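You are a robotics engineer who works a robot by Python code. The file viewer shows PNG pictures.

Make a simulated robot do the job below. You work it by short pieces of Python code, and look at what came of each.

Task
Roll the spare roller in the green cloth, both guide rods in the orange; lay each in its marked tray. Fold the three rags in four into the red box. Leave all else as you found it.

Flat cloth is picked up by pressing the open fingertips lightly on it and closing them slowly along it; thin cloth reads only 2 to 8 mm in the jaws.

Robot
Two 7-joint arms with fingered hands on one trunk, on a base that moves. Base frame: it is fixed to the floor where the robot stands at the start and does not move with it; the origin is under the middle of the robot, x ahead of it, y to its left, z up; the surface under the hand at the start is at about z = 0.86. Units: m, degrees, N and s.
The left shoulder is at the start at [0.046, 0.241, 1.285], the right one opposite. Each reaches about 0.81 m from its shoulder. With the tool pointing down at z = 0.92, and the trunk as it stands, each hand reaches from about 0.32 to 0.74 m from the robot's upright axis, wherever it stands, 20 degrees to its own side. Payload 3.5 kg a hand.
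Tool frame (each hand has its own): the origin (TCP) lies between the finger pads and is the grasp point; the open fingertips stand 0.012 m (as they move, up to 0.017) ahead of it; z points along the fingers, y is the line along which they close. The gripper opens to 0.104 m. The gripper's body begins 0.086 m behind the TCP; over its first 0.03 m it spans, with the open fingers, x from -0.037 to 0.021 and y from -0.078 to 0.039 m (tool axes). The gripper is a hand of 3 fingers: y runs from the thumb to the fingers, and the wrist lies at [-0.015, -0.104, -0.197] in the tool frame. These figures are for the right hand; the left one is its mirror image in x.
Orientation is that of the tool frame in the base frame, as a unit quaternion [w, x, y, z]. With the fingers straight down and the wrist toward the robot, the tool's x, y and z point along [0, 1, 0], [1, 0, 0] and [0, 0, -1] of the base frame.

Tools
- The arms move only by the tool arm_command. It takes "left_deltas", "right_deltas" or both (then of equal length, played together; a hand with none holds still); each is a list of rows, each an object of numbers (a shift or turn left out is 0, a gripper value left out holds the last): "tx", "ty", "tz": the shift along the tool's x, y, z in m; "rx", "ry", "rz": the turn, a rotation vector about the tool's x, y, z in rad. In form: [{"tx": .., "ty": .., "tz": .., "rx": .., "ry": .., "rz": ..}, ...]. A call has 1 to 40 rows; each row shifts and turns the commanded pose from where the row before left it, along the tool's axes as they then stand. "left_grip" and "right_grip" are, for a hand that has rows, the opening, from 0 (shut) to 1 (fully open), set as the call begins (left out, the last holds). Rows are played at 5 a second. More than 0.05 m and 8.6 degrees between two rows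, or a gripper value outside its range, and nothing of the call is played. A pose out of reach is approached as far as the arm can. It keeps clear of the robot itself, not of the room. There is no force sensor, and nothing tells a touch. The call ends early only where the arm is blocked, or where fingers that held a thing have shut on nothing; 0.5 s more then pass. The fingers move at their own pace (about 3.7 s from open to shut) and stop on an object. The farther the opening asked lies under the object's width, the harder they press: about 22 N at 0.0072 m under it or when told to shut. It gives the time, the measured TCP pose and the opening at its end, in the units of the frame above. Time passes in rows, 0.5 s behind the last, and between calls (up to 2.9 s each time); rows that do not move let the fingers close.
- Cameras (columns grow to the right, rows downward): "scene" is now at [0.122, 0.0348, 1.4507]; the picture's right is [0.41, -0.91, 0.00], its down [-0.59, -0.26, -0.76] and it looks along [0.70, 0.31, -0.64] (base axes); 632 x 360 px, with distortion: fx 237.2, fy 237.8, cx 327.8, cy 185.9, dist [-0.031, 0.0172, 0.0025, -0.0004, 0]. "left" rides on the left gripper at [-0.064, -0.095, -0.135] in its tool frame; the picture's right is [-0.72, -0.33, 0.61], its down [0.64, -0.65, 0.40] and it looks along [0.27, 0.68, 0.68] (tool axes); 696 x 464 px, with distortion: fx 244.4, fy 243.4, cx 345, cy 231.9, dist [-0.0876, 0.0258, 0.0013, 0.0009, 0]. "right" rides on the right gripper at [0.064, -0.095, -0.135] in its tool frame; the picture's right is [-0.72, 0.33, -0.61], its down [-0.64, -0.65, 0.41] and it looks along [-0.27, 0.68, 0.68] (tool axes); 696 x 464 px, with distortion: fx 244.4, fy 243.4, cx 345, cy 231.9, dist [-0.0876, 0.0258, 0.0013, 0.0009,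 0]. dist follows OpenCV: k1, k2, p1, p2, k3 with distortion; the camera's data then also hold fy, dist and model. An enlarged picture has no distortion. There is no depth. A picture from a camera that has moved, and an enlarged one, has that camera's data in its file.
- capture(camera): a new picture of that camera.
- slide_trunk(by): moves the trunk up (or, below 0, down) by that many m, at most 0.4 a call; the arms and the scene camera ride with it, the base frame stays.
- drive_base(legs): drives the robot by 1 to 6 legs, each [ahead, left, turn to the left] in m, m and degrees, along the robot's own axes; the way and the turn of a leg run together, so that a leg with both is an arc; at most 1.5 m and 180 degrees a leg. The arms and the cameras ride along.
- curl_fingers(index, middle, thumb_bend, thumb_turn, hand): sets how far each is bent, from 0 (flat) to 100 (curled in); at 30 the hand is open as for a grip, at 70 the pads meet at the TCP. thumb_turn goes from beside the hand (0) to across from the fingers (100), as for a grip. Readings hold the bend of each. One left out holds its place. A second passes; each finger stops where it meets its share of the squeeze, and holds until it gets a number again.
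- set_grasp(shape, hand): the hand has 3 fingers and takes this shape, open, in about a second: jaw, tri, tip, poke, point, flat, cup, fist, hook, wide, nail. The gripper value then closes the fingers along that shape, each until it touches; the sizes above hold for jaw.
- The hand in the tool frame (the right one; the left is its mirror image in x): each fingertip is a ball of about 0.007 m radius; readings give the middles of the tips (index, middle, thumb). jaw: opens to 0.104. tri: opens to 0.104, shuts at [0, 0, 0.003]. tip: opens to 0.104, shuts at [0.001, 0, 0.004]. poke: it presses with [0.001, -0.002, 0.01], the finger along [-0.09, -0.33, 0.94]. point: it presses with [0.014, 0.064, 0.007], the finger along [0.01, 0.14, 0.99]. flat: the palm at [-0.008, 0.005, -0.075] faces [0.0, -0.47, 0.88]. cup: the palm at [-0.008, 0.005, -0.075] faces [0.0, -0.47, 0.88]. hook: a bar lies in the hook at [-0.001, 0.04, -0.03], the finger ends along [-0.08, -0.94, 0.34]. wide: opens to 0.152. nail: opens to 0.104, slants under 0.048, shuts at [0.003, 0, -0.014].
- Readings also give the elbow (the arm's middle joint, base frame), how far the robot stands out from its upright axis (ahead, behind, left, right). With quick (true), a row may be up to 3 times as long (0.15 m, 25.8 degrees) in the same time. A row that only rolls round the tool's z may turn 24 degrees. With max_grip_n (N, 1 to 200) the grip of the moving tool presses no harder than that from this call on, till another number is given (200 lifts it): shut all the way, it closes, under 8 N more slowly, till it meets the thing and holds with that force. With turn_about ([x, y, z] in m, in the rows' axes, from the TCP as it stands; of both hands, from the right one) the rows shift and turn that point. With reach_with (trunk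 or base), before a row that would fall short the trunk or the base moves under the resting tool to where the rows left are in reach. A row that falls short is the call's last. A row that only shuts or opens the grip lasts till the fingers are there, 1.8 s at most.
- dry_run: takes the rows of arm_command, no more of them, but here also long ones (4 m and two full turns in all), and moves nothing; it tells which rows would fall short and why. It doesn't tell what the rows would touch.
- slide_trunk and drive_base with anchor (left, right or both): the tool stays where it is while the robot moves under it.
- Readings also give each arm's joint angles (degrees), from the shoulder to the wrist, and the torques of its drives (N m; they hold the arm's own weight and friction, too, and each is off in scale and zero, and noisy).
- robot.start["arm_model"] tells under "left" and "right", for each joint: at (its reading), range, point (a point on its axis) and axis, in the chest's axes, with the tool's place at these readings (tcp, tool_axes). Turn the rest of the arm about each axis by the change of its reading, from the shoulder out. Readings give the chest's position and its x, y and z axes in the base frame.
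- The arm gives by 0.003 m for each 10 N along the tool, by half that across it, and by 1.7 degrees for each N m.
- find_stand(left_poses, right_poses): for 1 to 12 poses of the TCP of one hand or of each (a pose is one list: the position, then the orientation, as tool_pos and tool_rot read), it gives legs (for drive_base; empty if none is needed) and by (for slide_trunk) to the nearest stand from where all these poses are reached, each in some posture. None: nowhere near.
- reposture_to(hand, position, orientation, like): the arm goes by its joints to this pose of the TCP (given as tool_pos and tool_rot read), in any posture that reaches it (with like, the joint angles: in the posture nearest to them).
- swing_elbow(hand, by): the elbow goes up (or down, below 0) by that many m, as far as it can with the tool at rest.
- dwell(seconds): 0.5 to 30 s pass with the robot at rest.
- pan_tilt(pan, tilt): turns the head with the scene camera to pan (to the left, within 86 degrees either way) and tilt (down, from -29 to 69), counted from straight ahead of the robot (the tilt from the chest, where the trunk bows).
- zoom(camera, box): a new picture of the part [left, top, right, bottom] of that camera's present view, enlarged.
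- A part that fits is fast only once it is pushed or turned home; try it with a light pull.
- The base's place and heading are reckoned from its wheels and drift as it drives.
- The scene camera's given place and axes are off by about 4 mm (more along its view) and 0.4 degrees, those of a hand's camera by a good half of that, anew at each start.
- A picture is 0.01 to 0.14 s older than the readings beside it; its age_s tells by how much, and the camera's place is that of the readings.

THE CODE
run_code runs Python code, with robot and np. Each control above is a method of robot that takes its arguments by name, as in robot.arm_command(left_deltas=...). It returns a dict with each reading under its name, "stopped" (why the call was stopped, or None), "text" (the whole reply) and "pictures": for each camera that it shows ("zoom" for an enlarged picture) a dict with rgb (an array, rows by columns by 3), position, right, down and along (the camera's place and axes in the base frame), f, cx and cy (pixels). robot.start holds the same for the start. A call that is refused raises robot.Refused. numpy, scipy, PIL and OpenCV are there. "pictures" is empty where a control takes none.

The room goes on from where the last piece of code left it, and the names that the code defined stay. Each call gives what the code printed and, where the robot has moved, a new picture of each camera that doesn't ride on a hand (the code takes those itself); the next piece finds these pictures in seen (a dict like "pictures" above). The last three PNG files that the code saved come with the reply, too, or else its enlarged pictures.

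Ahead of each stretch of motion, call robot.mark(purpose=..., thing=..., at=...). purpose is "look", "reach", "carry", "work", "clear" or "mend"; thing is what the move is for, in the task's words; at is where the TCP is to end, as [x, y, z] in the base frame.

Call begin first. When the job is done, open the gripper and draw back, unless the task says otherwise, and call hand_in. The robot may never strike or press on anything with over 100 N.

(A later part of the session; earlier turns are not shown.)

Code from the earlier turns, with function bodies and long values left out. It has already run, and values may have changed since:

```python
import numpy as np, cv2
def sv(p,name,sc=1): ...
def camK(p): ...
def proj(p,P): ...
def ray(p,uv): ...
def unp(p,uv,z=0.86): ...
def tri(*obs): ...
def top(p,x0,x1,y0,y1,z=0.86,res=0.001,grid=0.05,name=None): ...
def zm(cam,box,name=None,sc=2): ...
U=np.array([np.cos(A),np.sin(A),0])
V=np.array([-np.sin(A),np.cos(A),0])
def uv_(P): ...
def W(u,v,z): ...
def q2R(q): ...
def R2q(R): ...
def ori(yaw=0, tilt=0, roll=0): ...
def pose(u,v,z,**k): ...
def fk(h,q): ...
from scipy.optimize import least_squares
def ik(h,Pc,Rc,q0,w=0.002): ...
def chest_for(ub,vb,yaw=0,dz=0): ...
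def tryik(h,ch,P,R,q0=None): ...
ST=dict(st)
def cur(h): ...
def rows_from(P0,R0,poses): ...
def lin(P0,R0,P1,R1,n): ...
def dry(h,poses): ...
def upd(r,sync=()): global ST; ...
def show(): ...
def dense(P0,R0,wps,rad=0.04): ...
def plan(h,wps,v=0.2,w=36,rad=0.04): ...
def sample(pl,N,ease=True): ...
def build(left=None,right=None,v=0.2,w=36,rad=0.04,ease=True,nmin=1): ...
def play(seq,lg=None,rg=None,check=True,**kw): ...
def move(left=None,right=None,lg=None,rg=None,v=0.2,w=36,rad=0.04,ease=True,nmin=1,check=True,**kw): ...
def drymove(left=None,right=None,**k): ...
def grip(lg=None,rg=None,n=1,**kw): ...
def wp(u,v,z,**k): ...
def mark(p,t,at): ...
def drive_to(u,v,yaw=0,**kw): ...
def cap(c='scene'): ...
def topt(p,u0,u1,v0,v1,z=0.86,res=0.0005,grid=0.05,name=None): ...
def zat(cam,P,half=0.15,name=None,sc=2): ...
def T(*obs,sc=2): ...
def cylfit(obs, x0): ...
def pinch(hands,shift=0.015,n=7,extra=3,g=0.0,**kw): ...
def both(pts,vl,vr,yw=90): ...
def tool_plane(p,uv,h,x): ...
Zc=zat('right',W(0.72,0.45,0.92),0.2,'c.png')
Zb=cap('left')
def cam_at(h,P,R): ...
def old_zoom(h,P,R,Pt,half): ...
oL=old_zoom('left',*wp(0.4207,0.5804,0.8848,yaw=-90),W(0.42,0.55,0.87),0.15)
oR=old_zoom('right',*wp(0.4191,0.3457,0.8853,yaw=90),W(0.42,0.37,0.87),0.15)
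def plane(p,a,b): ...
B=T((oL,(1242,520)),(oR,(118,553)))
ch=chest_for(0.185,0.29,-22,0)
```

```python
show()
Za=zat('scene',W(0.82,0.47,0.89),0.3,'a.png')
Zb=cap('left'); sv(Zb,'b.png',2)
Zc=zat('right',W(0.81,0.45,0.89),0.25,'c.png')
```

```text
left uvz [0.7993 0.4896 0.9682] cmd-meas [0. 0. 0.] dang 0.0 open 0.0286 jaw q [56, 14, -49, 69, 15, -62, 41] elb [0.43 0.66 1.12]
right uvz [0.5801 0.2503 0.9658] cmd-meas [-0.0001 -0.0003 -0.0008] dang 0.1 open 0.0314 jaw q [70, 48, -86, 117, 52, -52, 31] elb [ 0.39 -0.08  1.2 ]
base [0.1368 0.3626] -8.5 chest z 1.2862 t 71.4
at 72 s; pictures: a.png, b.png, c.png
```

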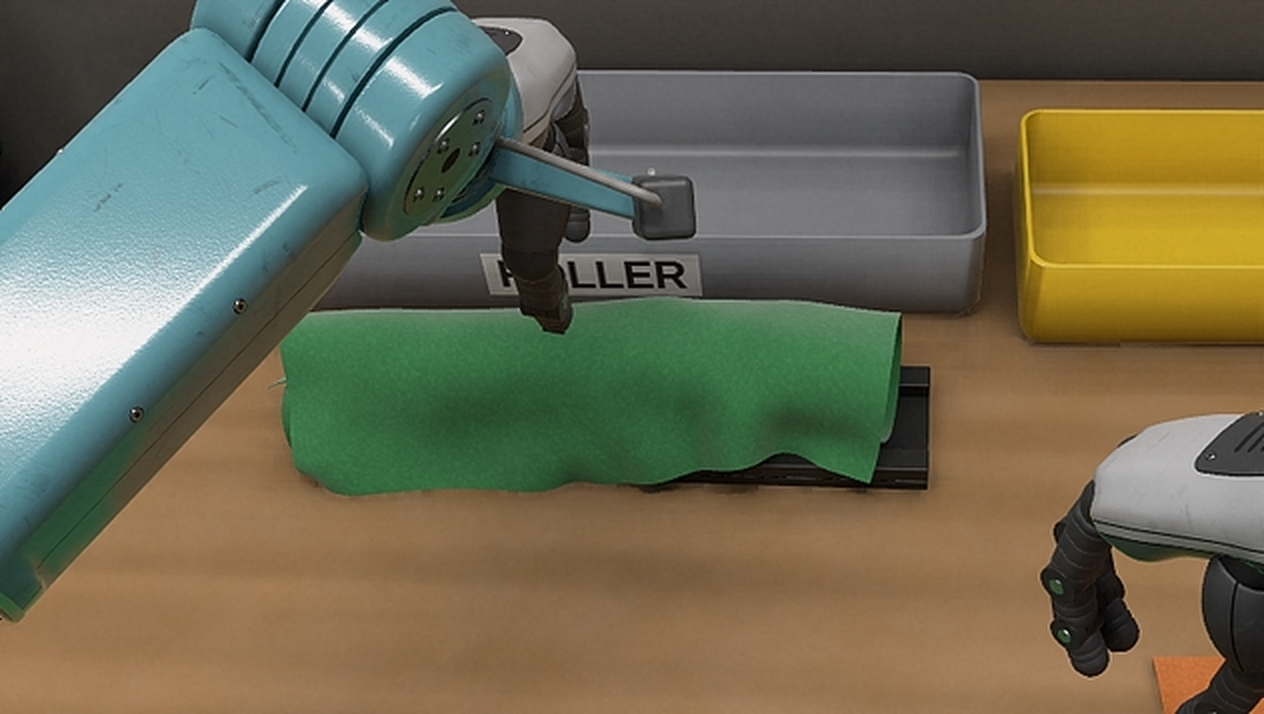

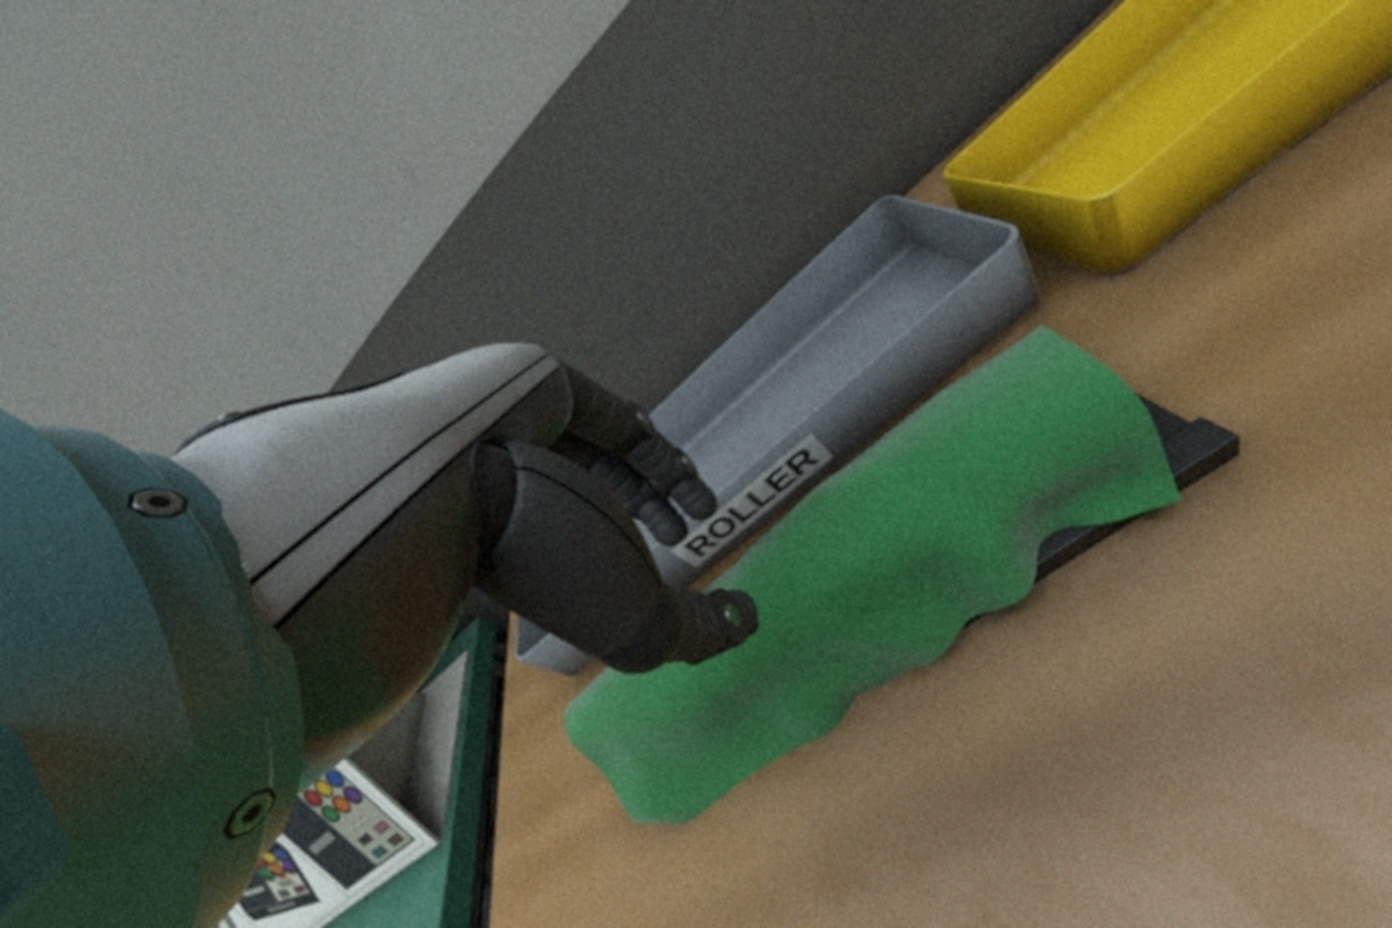

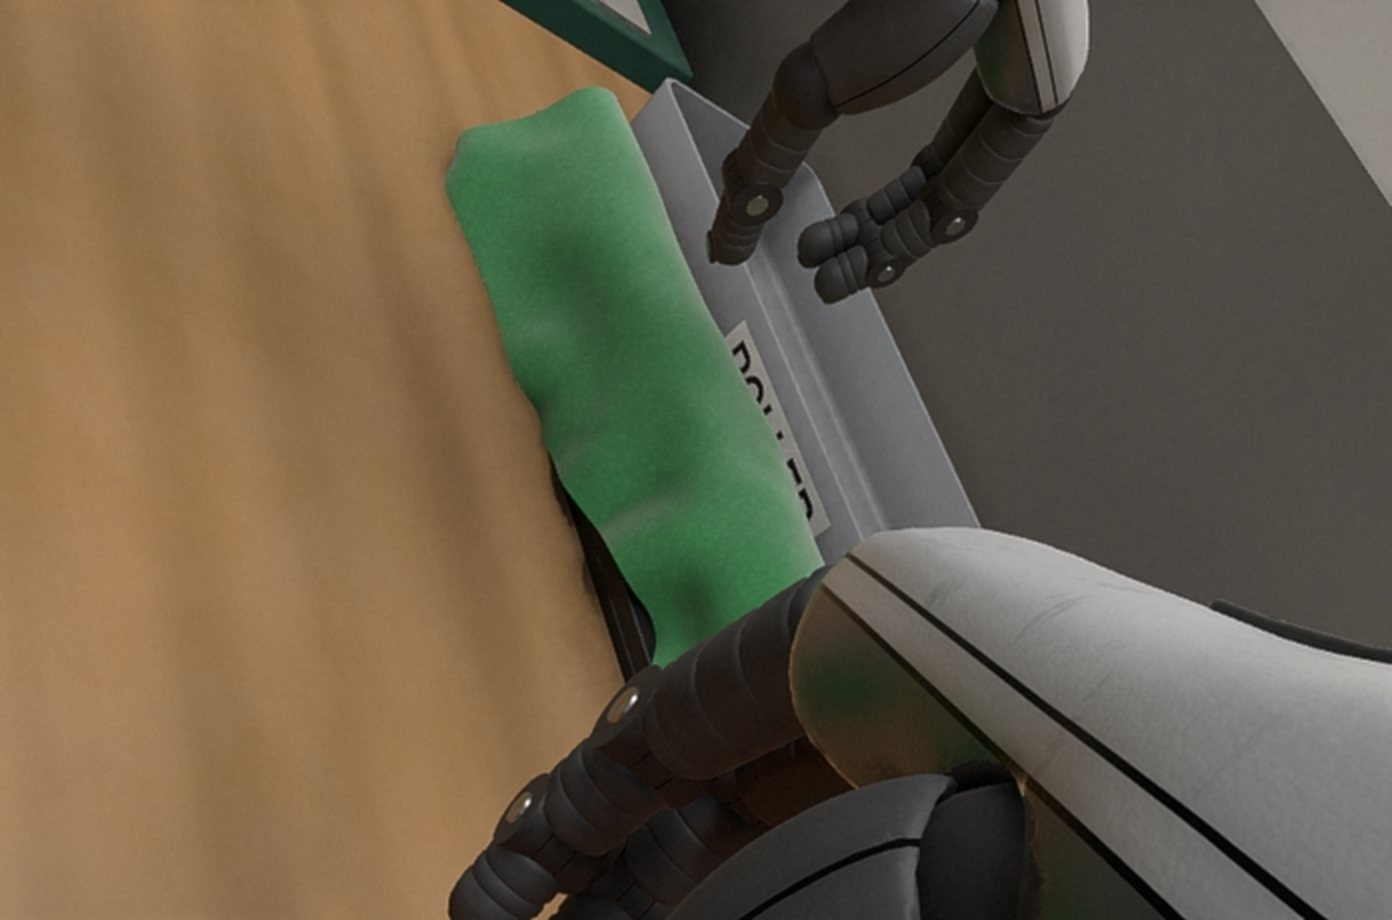

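```python
def silfit(obs,x0,r):
    def f(x):
        o=[]
        for p,uv in obs:
            c,D=ray(p,[uv[0]/2-.25,uv[1]/2-.25]); d=D[0]; ax=V+x[1]*U; n=np.cross(d,ax); n/=np.linalg.norm(n)
            o.append(abs(np.dot(W(x[0],0.5,x[2])-c,n))-r)
        return o
    s=least_squares(f,x0); print(s.x.round(4),np.round(s.fun,4)); return s.x
for r_ in (0.028,0.030):
  silfit([(Za,(400,309)),(Za,(500,310)),(Za,(760,300)),(Zb,(900,427)),(Zb,(720,577)),(Zb,(600,677)),(Zc,(650,180)),(Zc,(710,307)),(Zc,(800,505))],[0.81,0,0.89],r_)
print(uv_(unp(Za,np.array([(282,345),(900,315),(290,450),(880,440)])/2,0.90)))
print(uv_(unp(Za,np.array([(340,494),(540,492),(870,483),(928,488)])/2,0.861)))
print(uv_(unp(Za,np.array([(930,367)])/2,0.870)))
print('tray',uv_(unp(Za,np.array([(600,70),(960,72),(600,237),(960,236),(985,220)])/2,0.905)))
T((Za,(978,78)),(Zb,(888,197)))
T((Za,(981,231)),(Zb,(1016,228)))
```

```text
[ 0.8188 -0.0466  0.8904] [-0.0009 -0.0025 -0.001   0.0003  0.0015  0.0013 -0.0006  0.0007  0.0013]
[ 0.8176 -0.0465  0.8887] [-0.0009 -0.0025 -0.001   0.0003  0.0015  0.0013 -0.0006  0.0007  0.0013]
[[0.82   0.6394 0.9   ]
 [0.8434 0.3415 0.9   ]
 [0.7528 0.6239 0.9   ]
 [0.7619 0.3513 0.9   ]]
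[[0.7628 0.6142 0.861 ]
 [0.7651 0.5166 0.861 ]
 [0.7726 0.3553 0.861 ]
 [0.7697 0.3269 0.861 ]]
[[0.8413 0.3254 0.87  ]]
tray [[1.0208 0.5018 0.905 ]
 [1.0211 0.3085 0.905 ]
 [0.8907 0.4911 0.905 ]
 [0.8933 0.3115 0.905 ]
 [0.9052 0.2986 0.905 ]]
[1.0011 0.3009 0.9164] [0.001, 0.001]
[0.8848 0.3024 0.9177] [0.0022, 0.0022]
at 72 s; pictures: none, as the robot has not moved
```

```python
g=wp(0.813,0.499,0.8748,tilt=1,yaw=1)
print(drymove(left=[wp(0.813,0.499,0.94,tilt=2,yaw=1),g]))
mark('mend','rolled roller',g)
move(left=[wp(0.812,0.498,0.955,tilt=4,yaw=1)],lg=0.82,nmin=8,v=0.05)
move(left=[g],v=0.08)
show()
Zb=cap('left'); sv(Zb,'b.png',2)
Zc=zat('right',W(0.81,0.48,0.89),0.2,'c.png')
```

```text
every row is in reach
left fingertips at the last pose, as now bent (base frame): [[0.903, 0.356, 0.871], [0.905, 0.373, 0.871], [0.857, 0.369, 0.871]]
left uvz [0.8136 0.4988 0.8753] cmd-meas [-0.0006  0.0002 -0.0005] dang 0.2 open 0.0842 jaw q [61, 2, -48, 32, 21, -46, 31] elb [0.45 0.59 1.14]
right uvz [0.5802 0.2502 0.9658] cmd-meas [-0.0002 -0.0002 -0.0008] dang 0.1 open 0.0314 jaw q [70, 48, -86, 117, 52, -52, 31] elb [ 0.39 -0.08  1.2 ]
base [0.1368 0.3626] -8.5 chest z 1.2861 t 75.6
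at 76 s; pictures: scene, b.png, c.png
```

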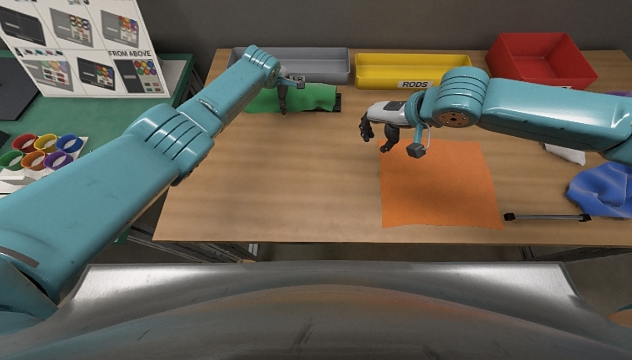

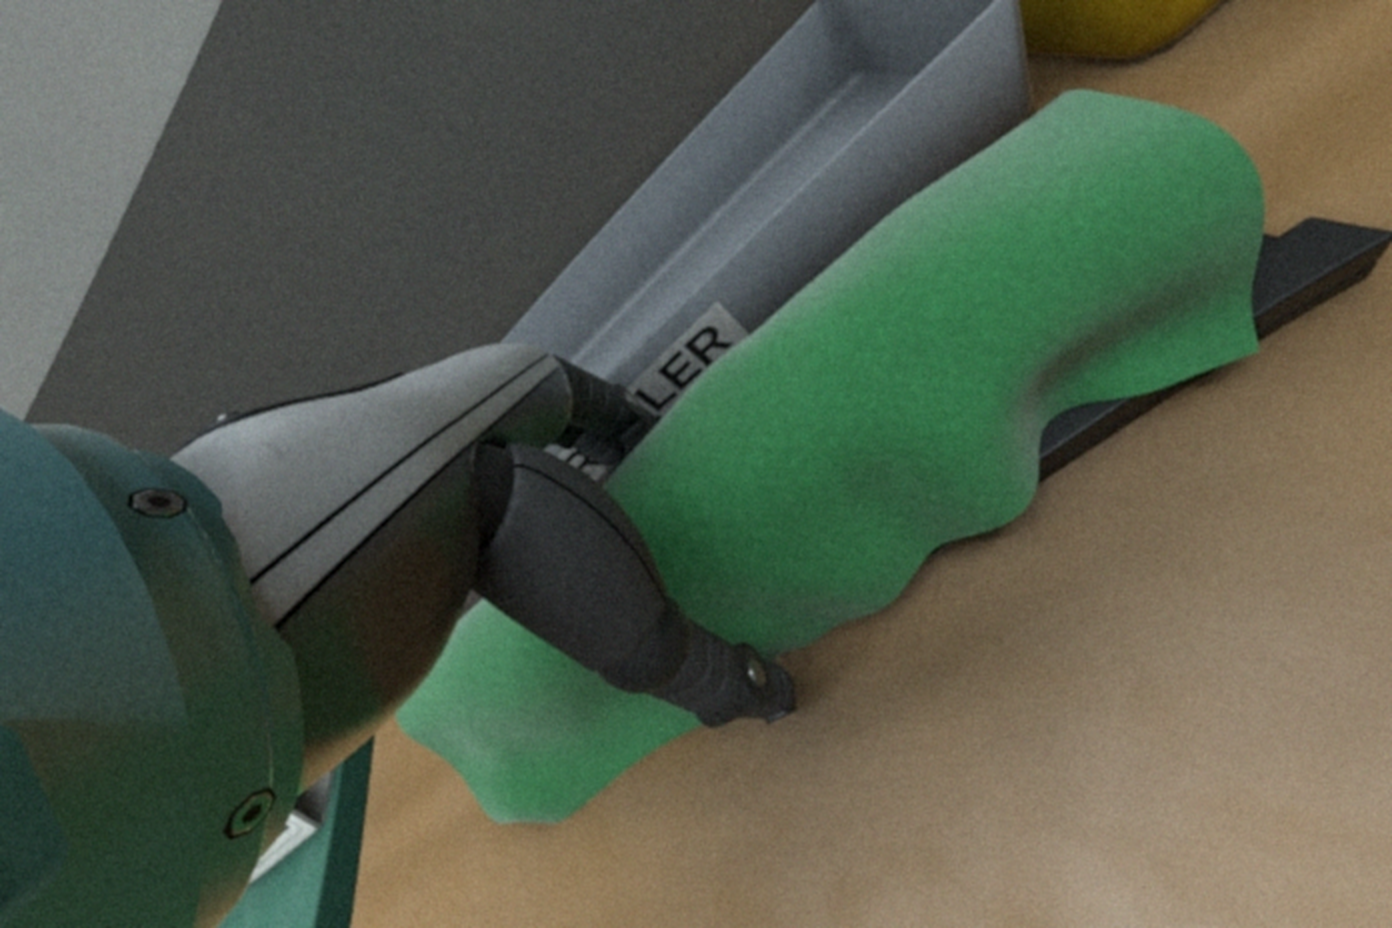

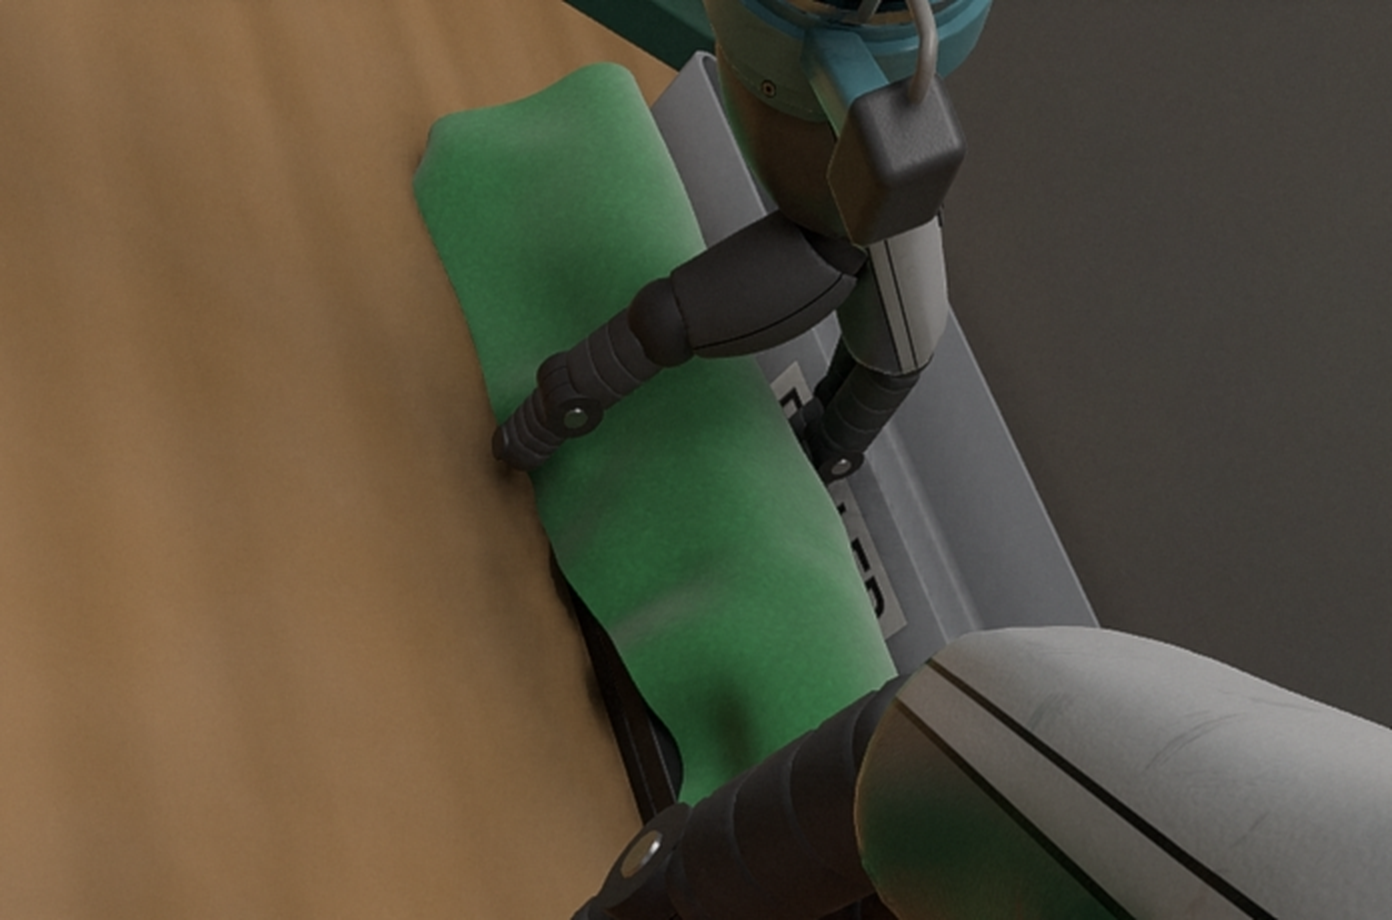

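```python
mark('mend','rolled roller',W(0.813,0.499,0.895))
grip(lg=0.0,n=9)
show(); print(ST['left_fingertips'])
move(left=[wp(0.812,0.499,0.895,tilt=1,yaw=1)],v=0.04)
show(); print(ST['left_fingertips'])
Za=zat('scene',W(0.82,0.47,0.89),0.3,'a.png')
Zb=cap('left'); sv(Zb,'b.png',2)
Zc=zat('right',W(0.81,0.48,0.9),0.2,'c.png')
```

```text
left uvz [0.8135 0.4993 0.8732] cmd-meas [-0.0005 -0.0003  0.0016] dang 0.2 open 0.0274 jaw q [61, 2, -48, 32, 21, -46, 31] elb [0.45 0.59 1.14]
right uvz [0.5805 0.2504 0.9657] cmd-meas [-0.0005 -0.0004 -0.0007] dang 0.1 open 0.0314 jaw q [70, 48, -86, 117, 52, -52, 31] elb [ 0.39 -0.08  1.2 ]
base [0.1368 0.3626] -8.5 chest z 1.2861 t 80.9
[[-0.0061, 0.0192, 0.0034], [0.0103, 0.013, 0.0035], [0.0002, -0.0228, 0.0028]]
left uvz [0.8126 0.4988 0.8935] cmd-meas [-0.0006  0.0002  0.0015] dang 0.2 open 0.0259 jaw q [61, 4, -47, 40, 21, -51, 32] elb [0.44 0.61 1.13]
right uvz [0.5805 0.2504 0.9657] cmd-meas [-0.0005 -0.0004 -0.0007] dang 0.1 open 0.0314 jaw q [70, 48, -86, 117, 52, -52, 31] elb [ 0.39 -0.08  1.2 ]
base [0.1368 0.3626] -8.5 chest z 1.2861 t 82.5
[[-0.0057, 0.0186, 0.0034], [0.0111, 0.0124, 0.0036], [0.0013, -0.0217, 0.0028]]
at 84 s; pictures: scene, a.png, b.png, c.png
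```

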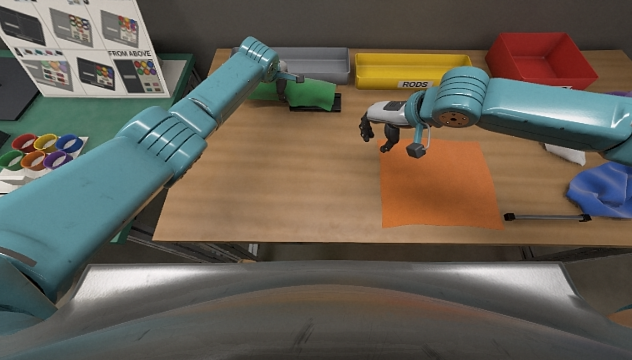

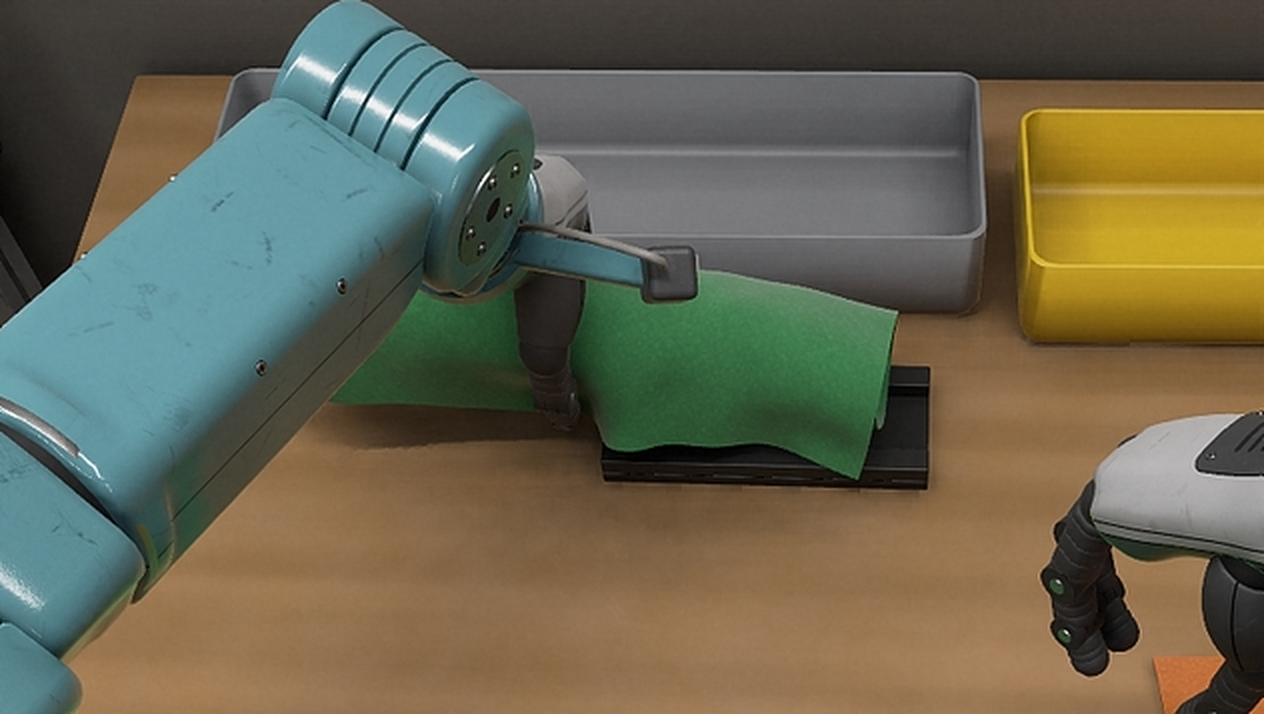

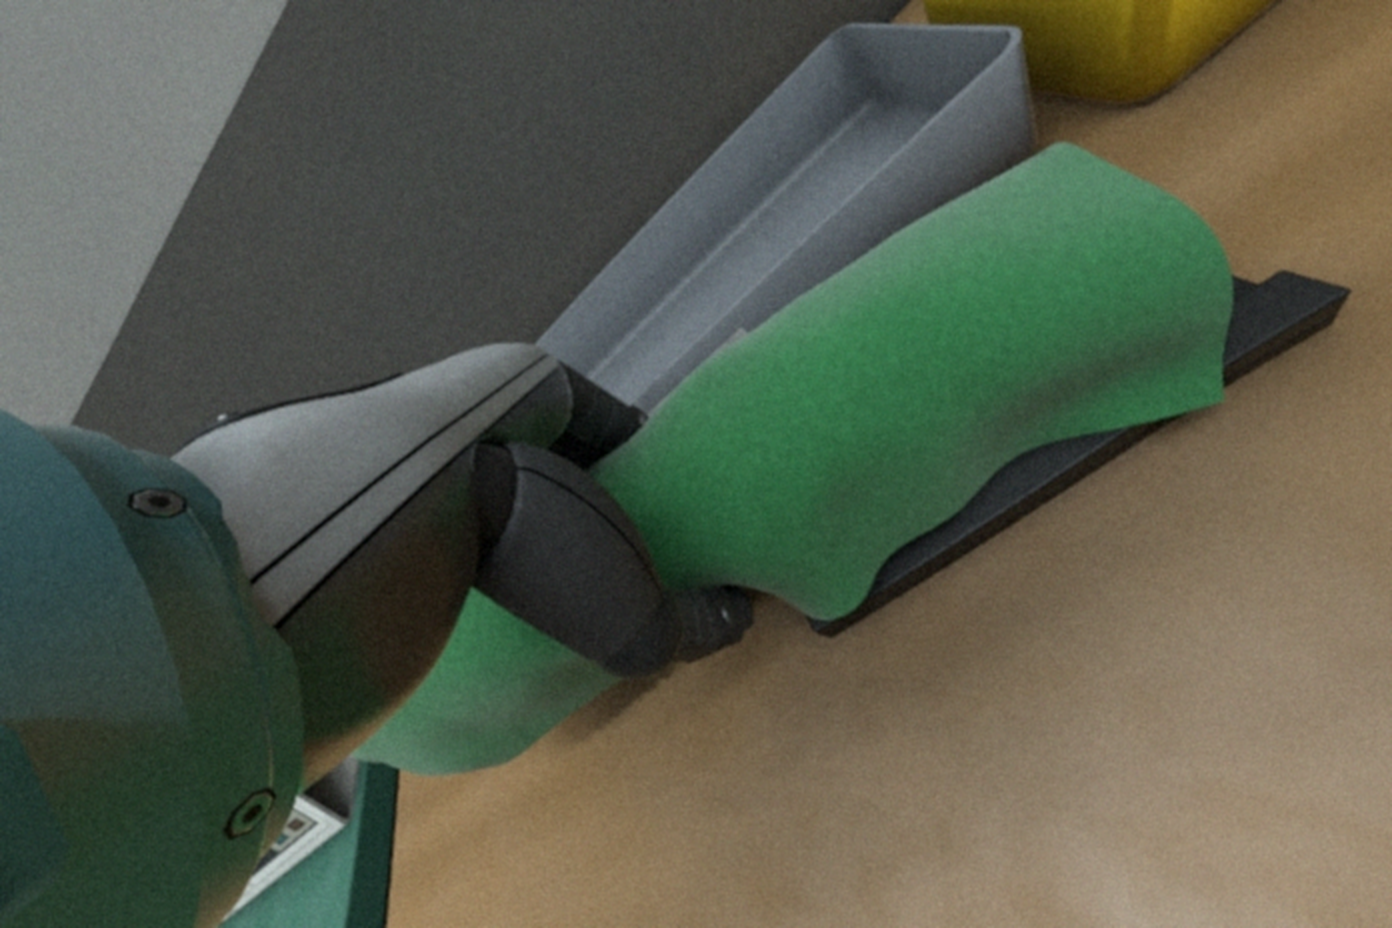

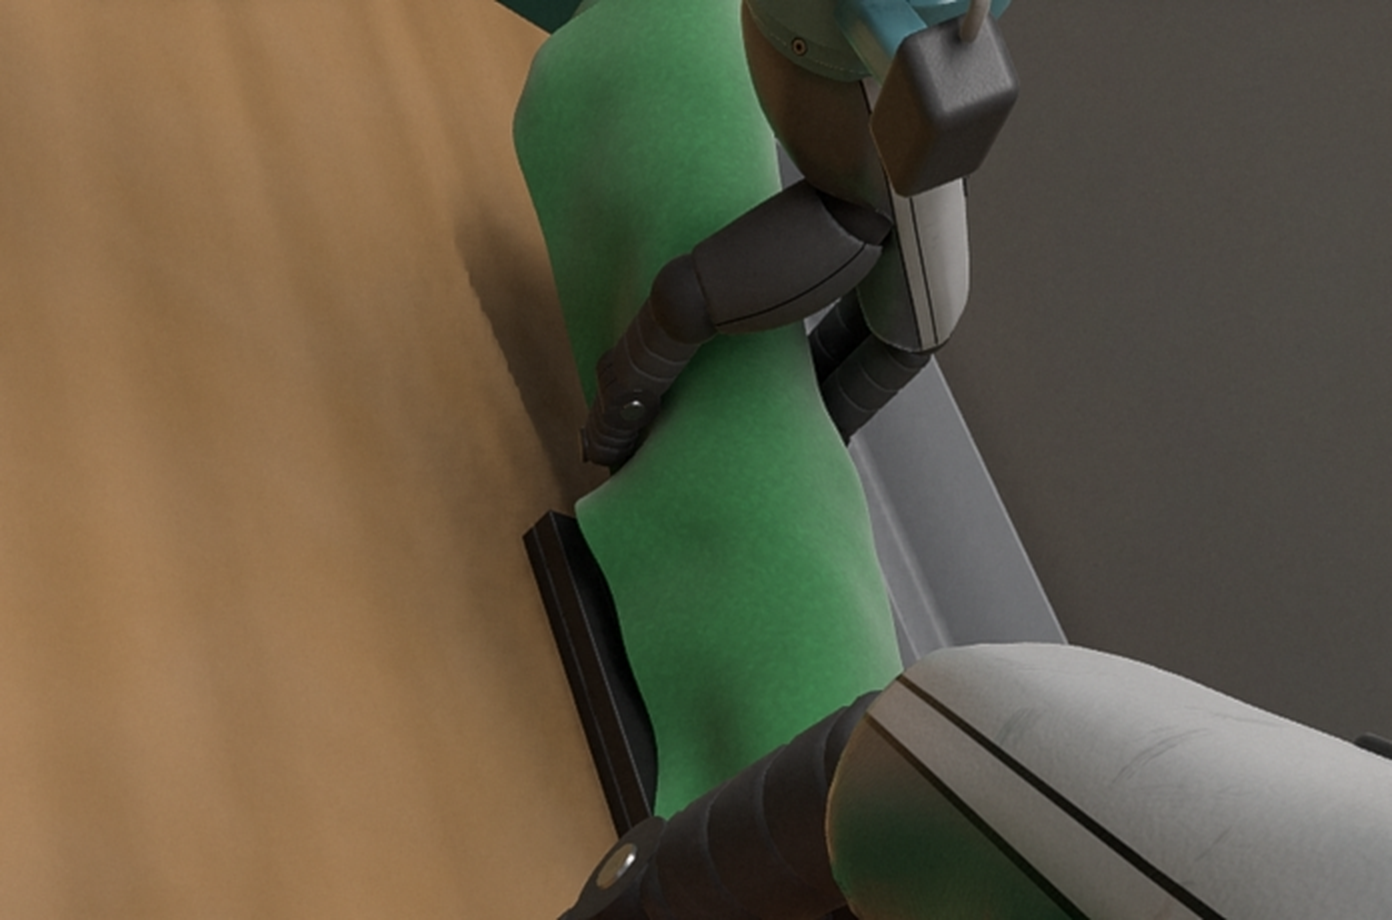

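```python
tq=np.array(ST['left_joint torques']); print(tq)
mark('mend','rolled roller',W(0.808,0.499,0.915))
move(left=[wp(0.808,0.499,0.915,tilt=3,yaw=1,roll=-10)],v=0.03,w=12)
show(); print(ST['left_fingertips'],ST['left_joint torques'])
Za=zat('scene',W(0.82,0.47,0.92),0.3,'a.png')
Zb=cap('left'); sv(Zb,'b.png',2)
Zc=zat('right',W(0.81,0.48,0.93),0.3,'c.png')
```

```text
[16.89 -0.86  2.23  5.17 -0.25  0.98  0.06]
left uvz [0.8086 0.4991 0.9142] cmd-meas [-0.0006 -0.0001  0.0008] dang 0.3 open 0.0258 jaw q [56, 11, -42, 52, 27, -51, 32] elb [0.43 0.64 1.12]
right uvz [0.5805 0.2504 0.9656] cmd-meas [-0.0005 -0.0004 -0.0006] dang 0.1 open 0.0314 jaw q [70, 48, -86, 117, 52, -52, 31] elb [ 0.39 -0.08  1.2 ]
base [0.1368 0.3626] -8.5 chest z 1.2861 t 85.5
[[-0.0057, 0.0186, 0.0034], [0.0114, 0.0124, 0.0036], [0.0007, -0.0225, 0.0018]] [15.97, -0.22, 3.26, 5.9, 0.06, 1.21, 0.13]
at 86 s; pictures: scene, a.png, b.png, c.png
```

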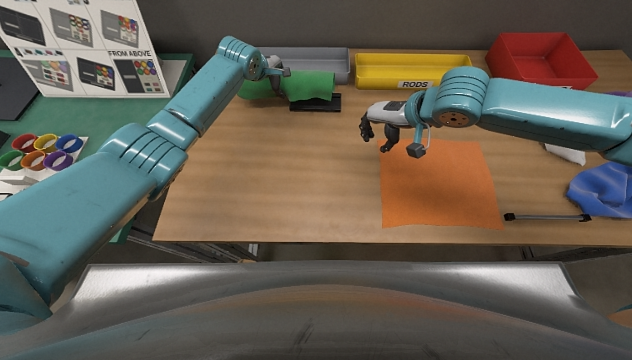

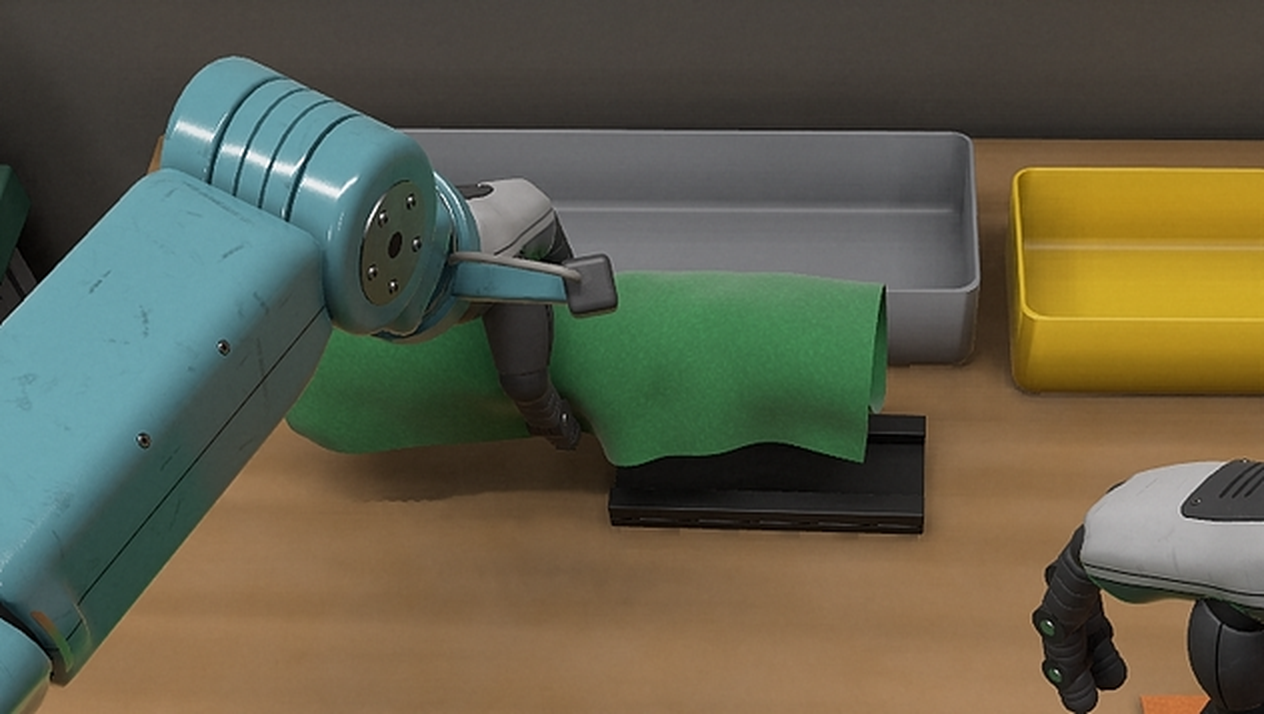

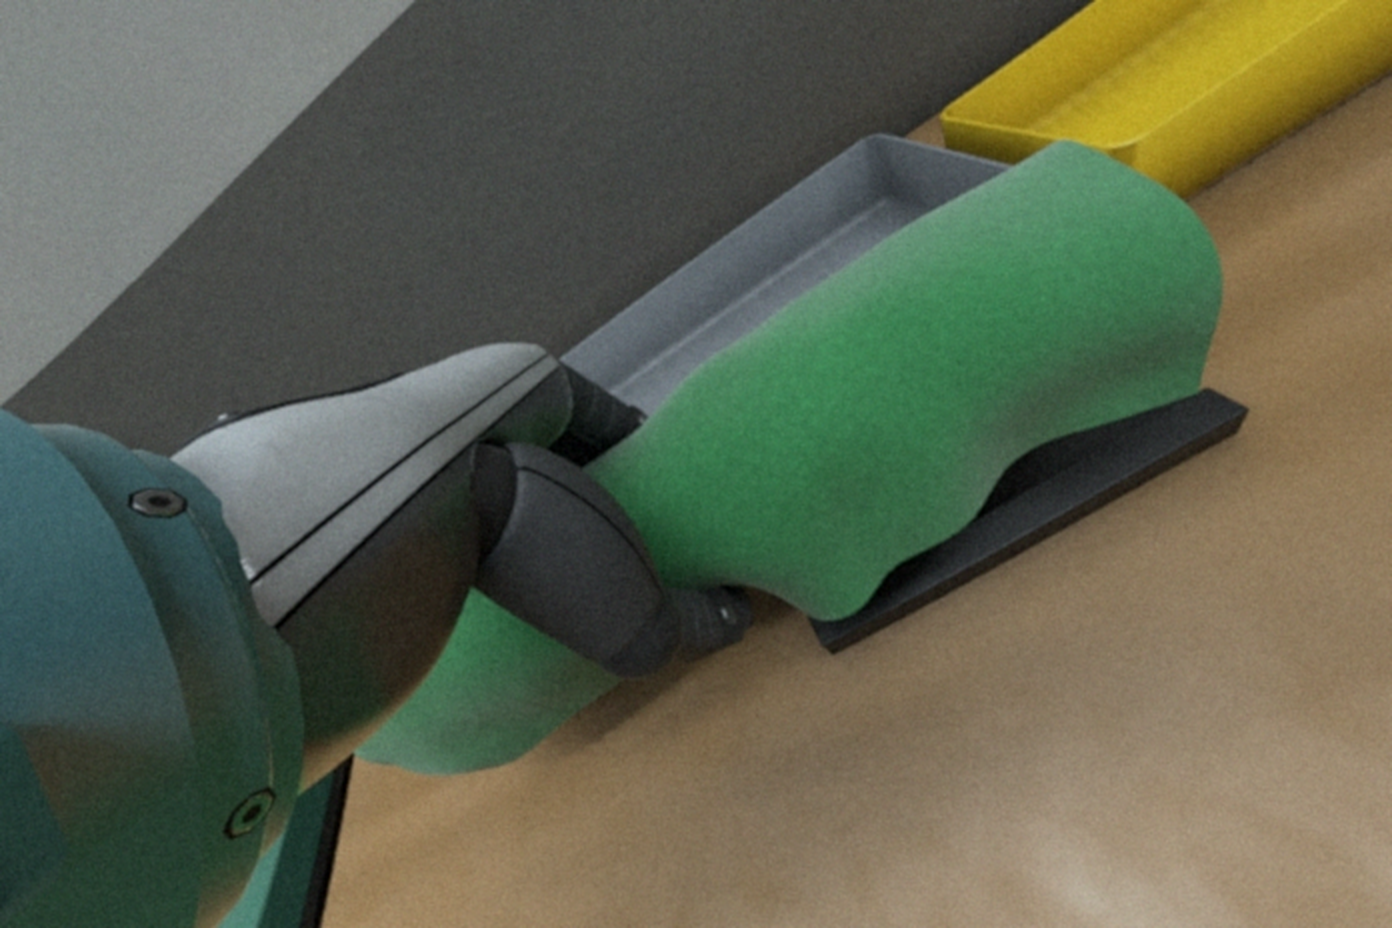

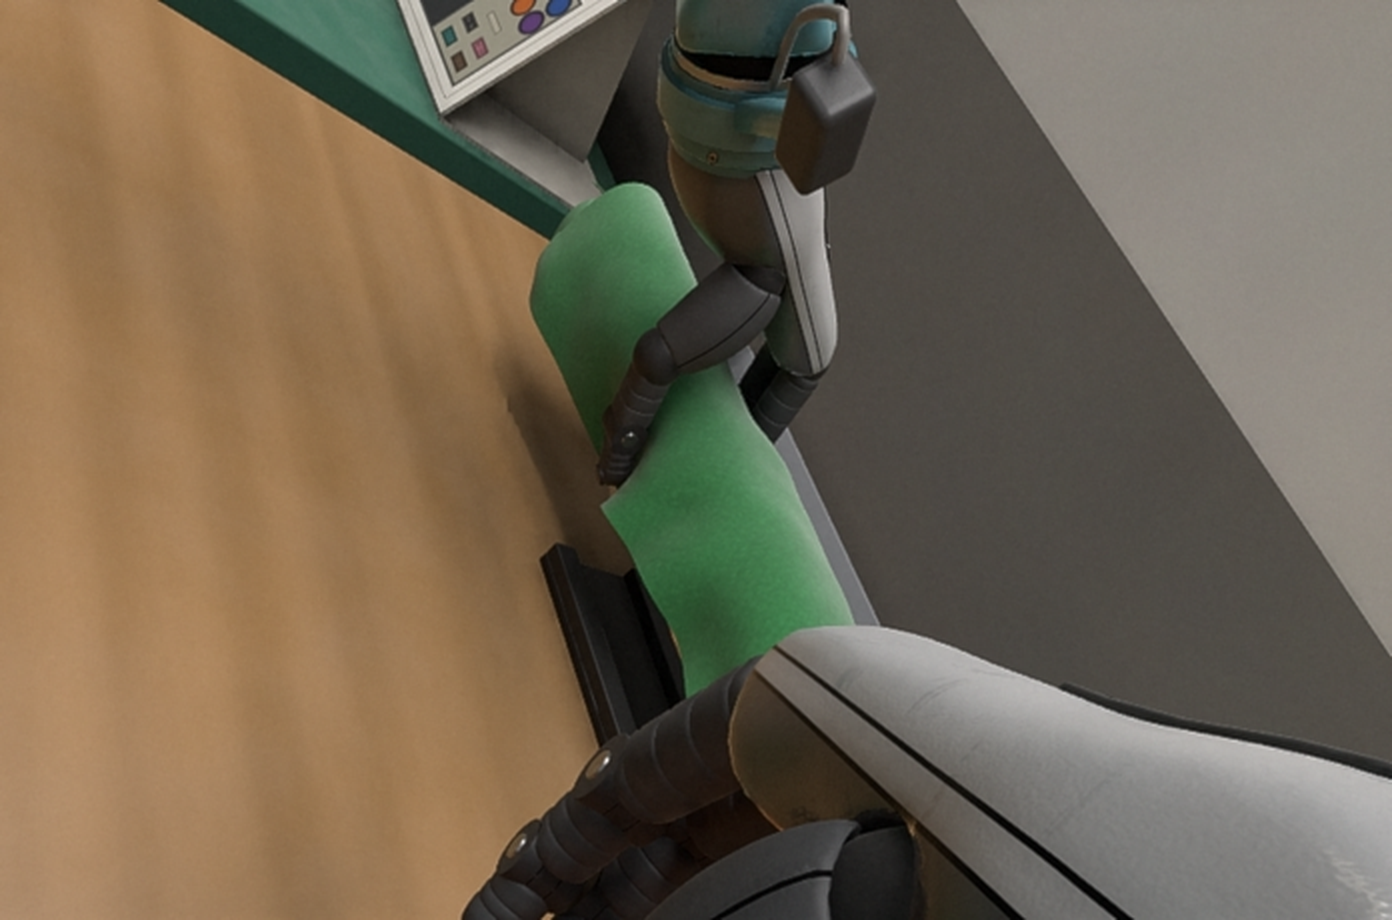

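```python
mark('carry','rolled roller',W(0.955,0.50,0.876))
drive_to(0.185,0.30,-22,anchor='left')
show(); print(ST['left_fingertips'])
Za=zat('scene',W(0.9,0.49,0.9),0.35,'a.png')
Zb=cap('left'); sv(Zb,'b.png',2)
Zc=cap('right'); sv(Zc,'c.png',2)
```

```text
left uvz [0.8101 0.4997 0.915 ] cmd-meas [0. 0. 0.] dang 0.0 open 0.0254 jaw q [17, 58, -23, 100, 33, -54, 54] elb [0.47 0.71 1.12]
right uvz [0.5547 0.0276 0.9656] cmd-meas [0. 0. 0.] dang 0.0 open 0.0314 jaw q [70, 48, -86, 116, 52, -52, 31] elb [ 0.25 -0.21  1.2 ]
base [0.1904 0.2966] -30.9 chest z 1.2864 t 89.3
[[-0.0086, 0.018, 0.0044], [0.0114, 0.0124, 0.0036], [0.0007, -0.0225, 0.0018]]
at 89 s; pictures: scene, a.png, b.png, c.png
```

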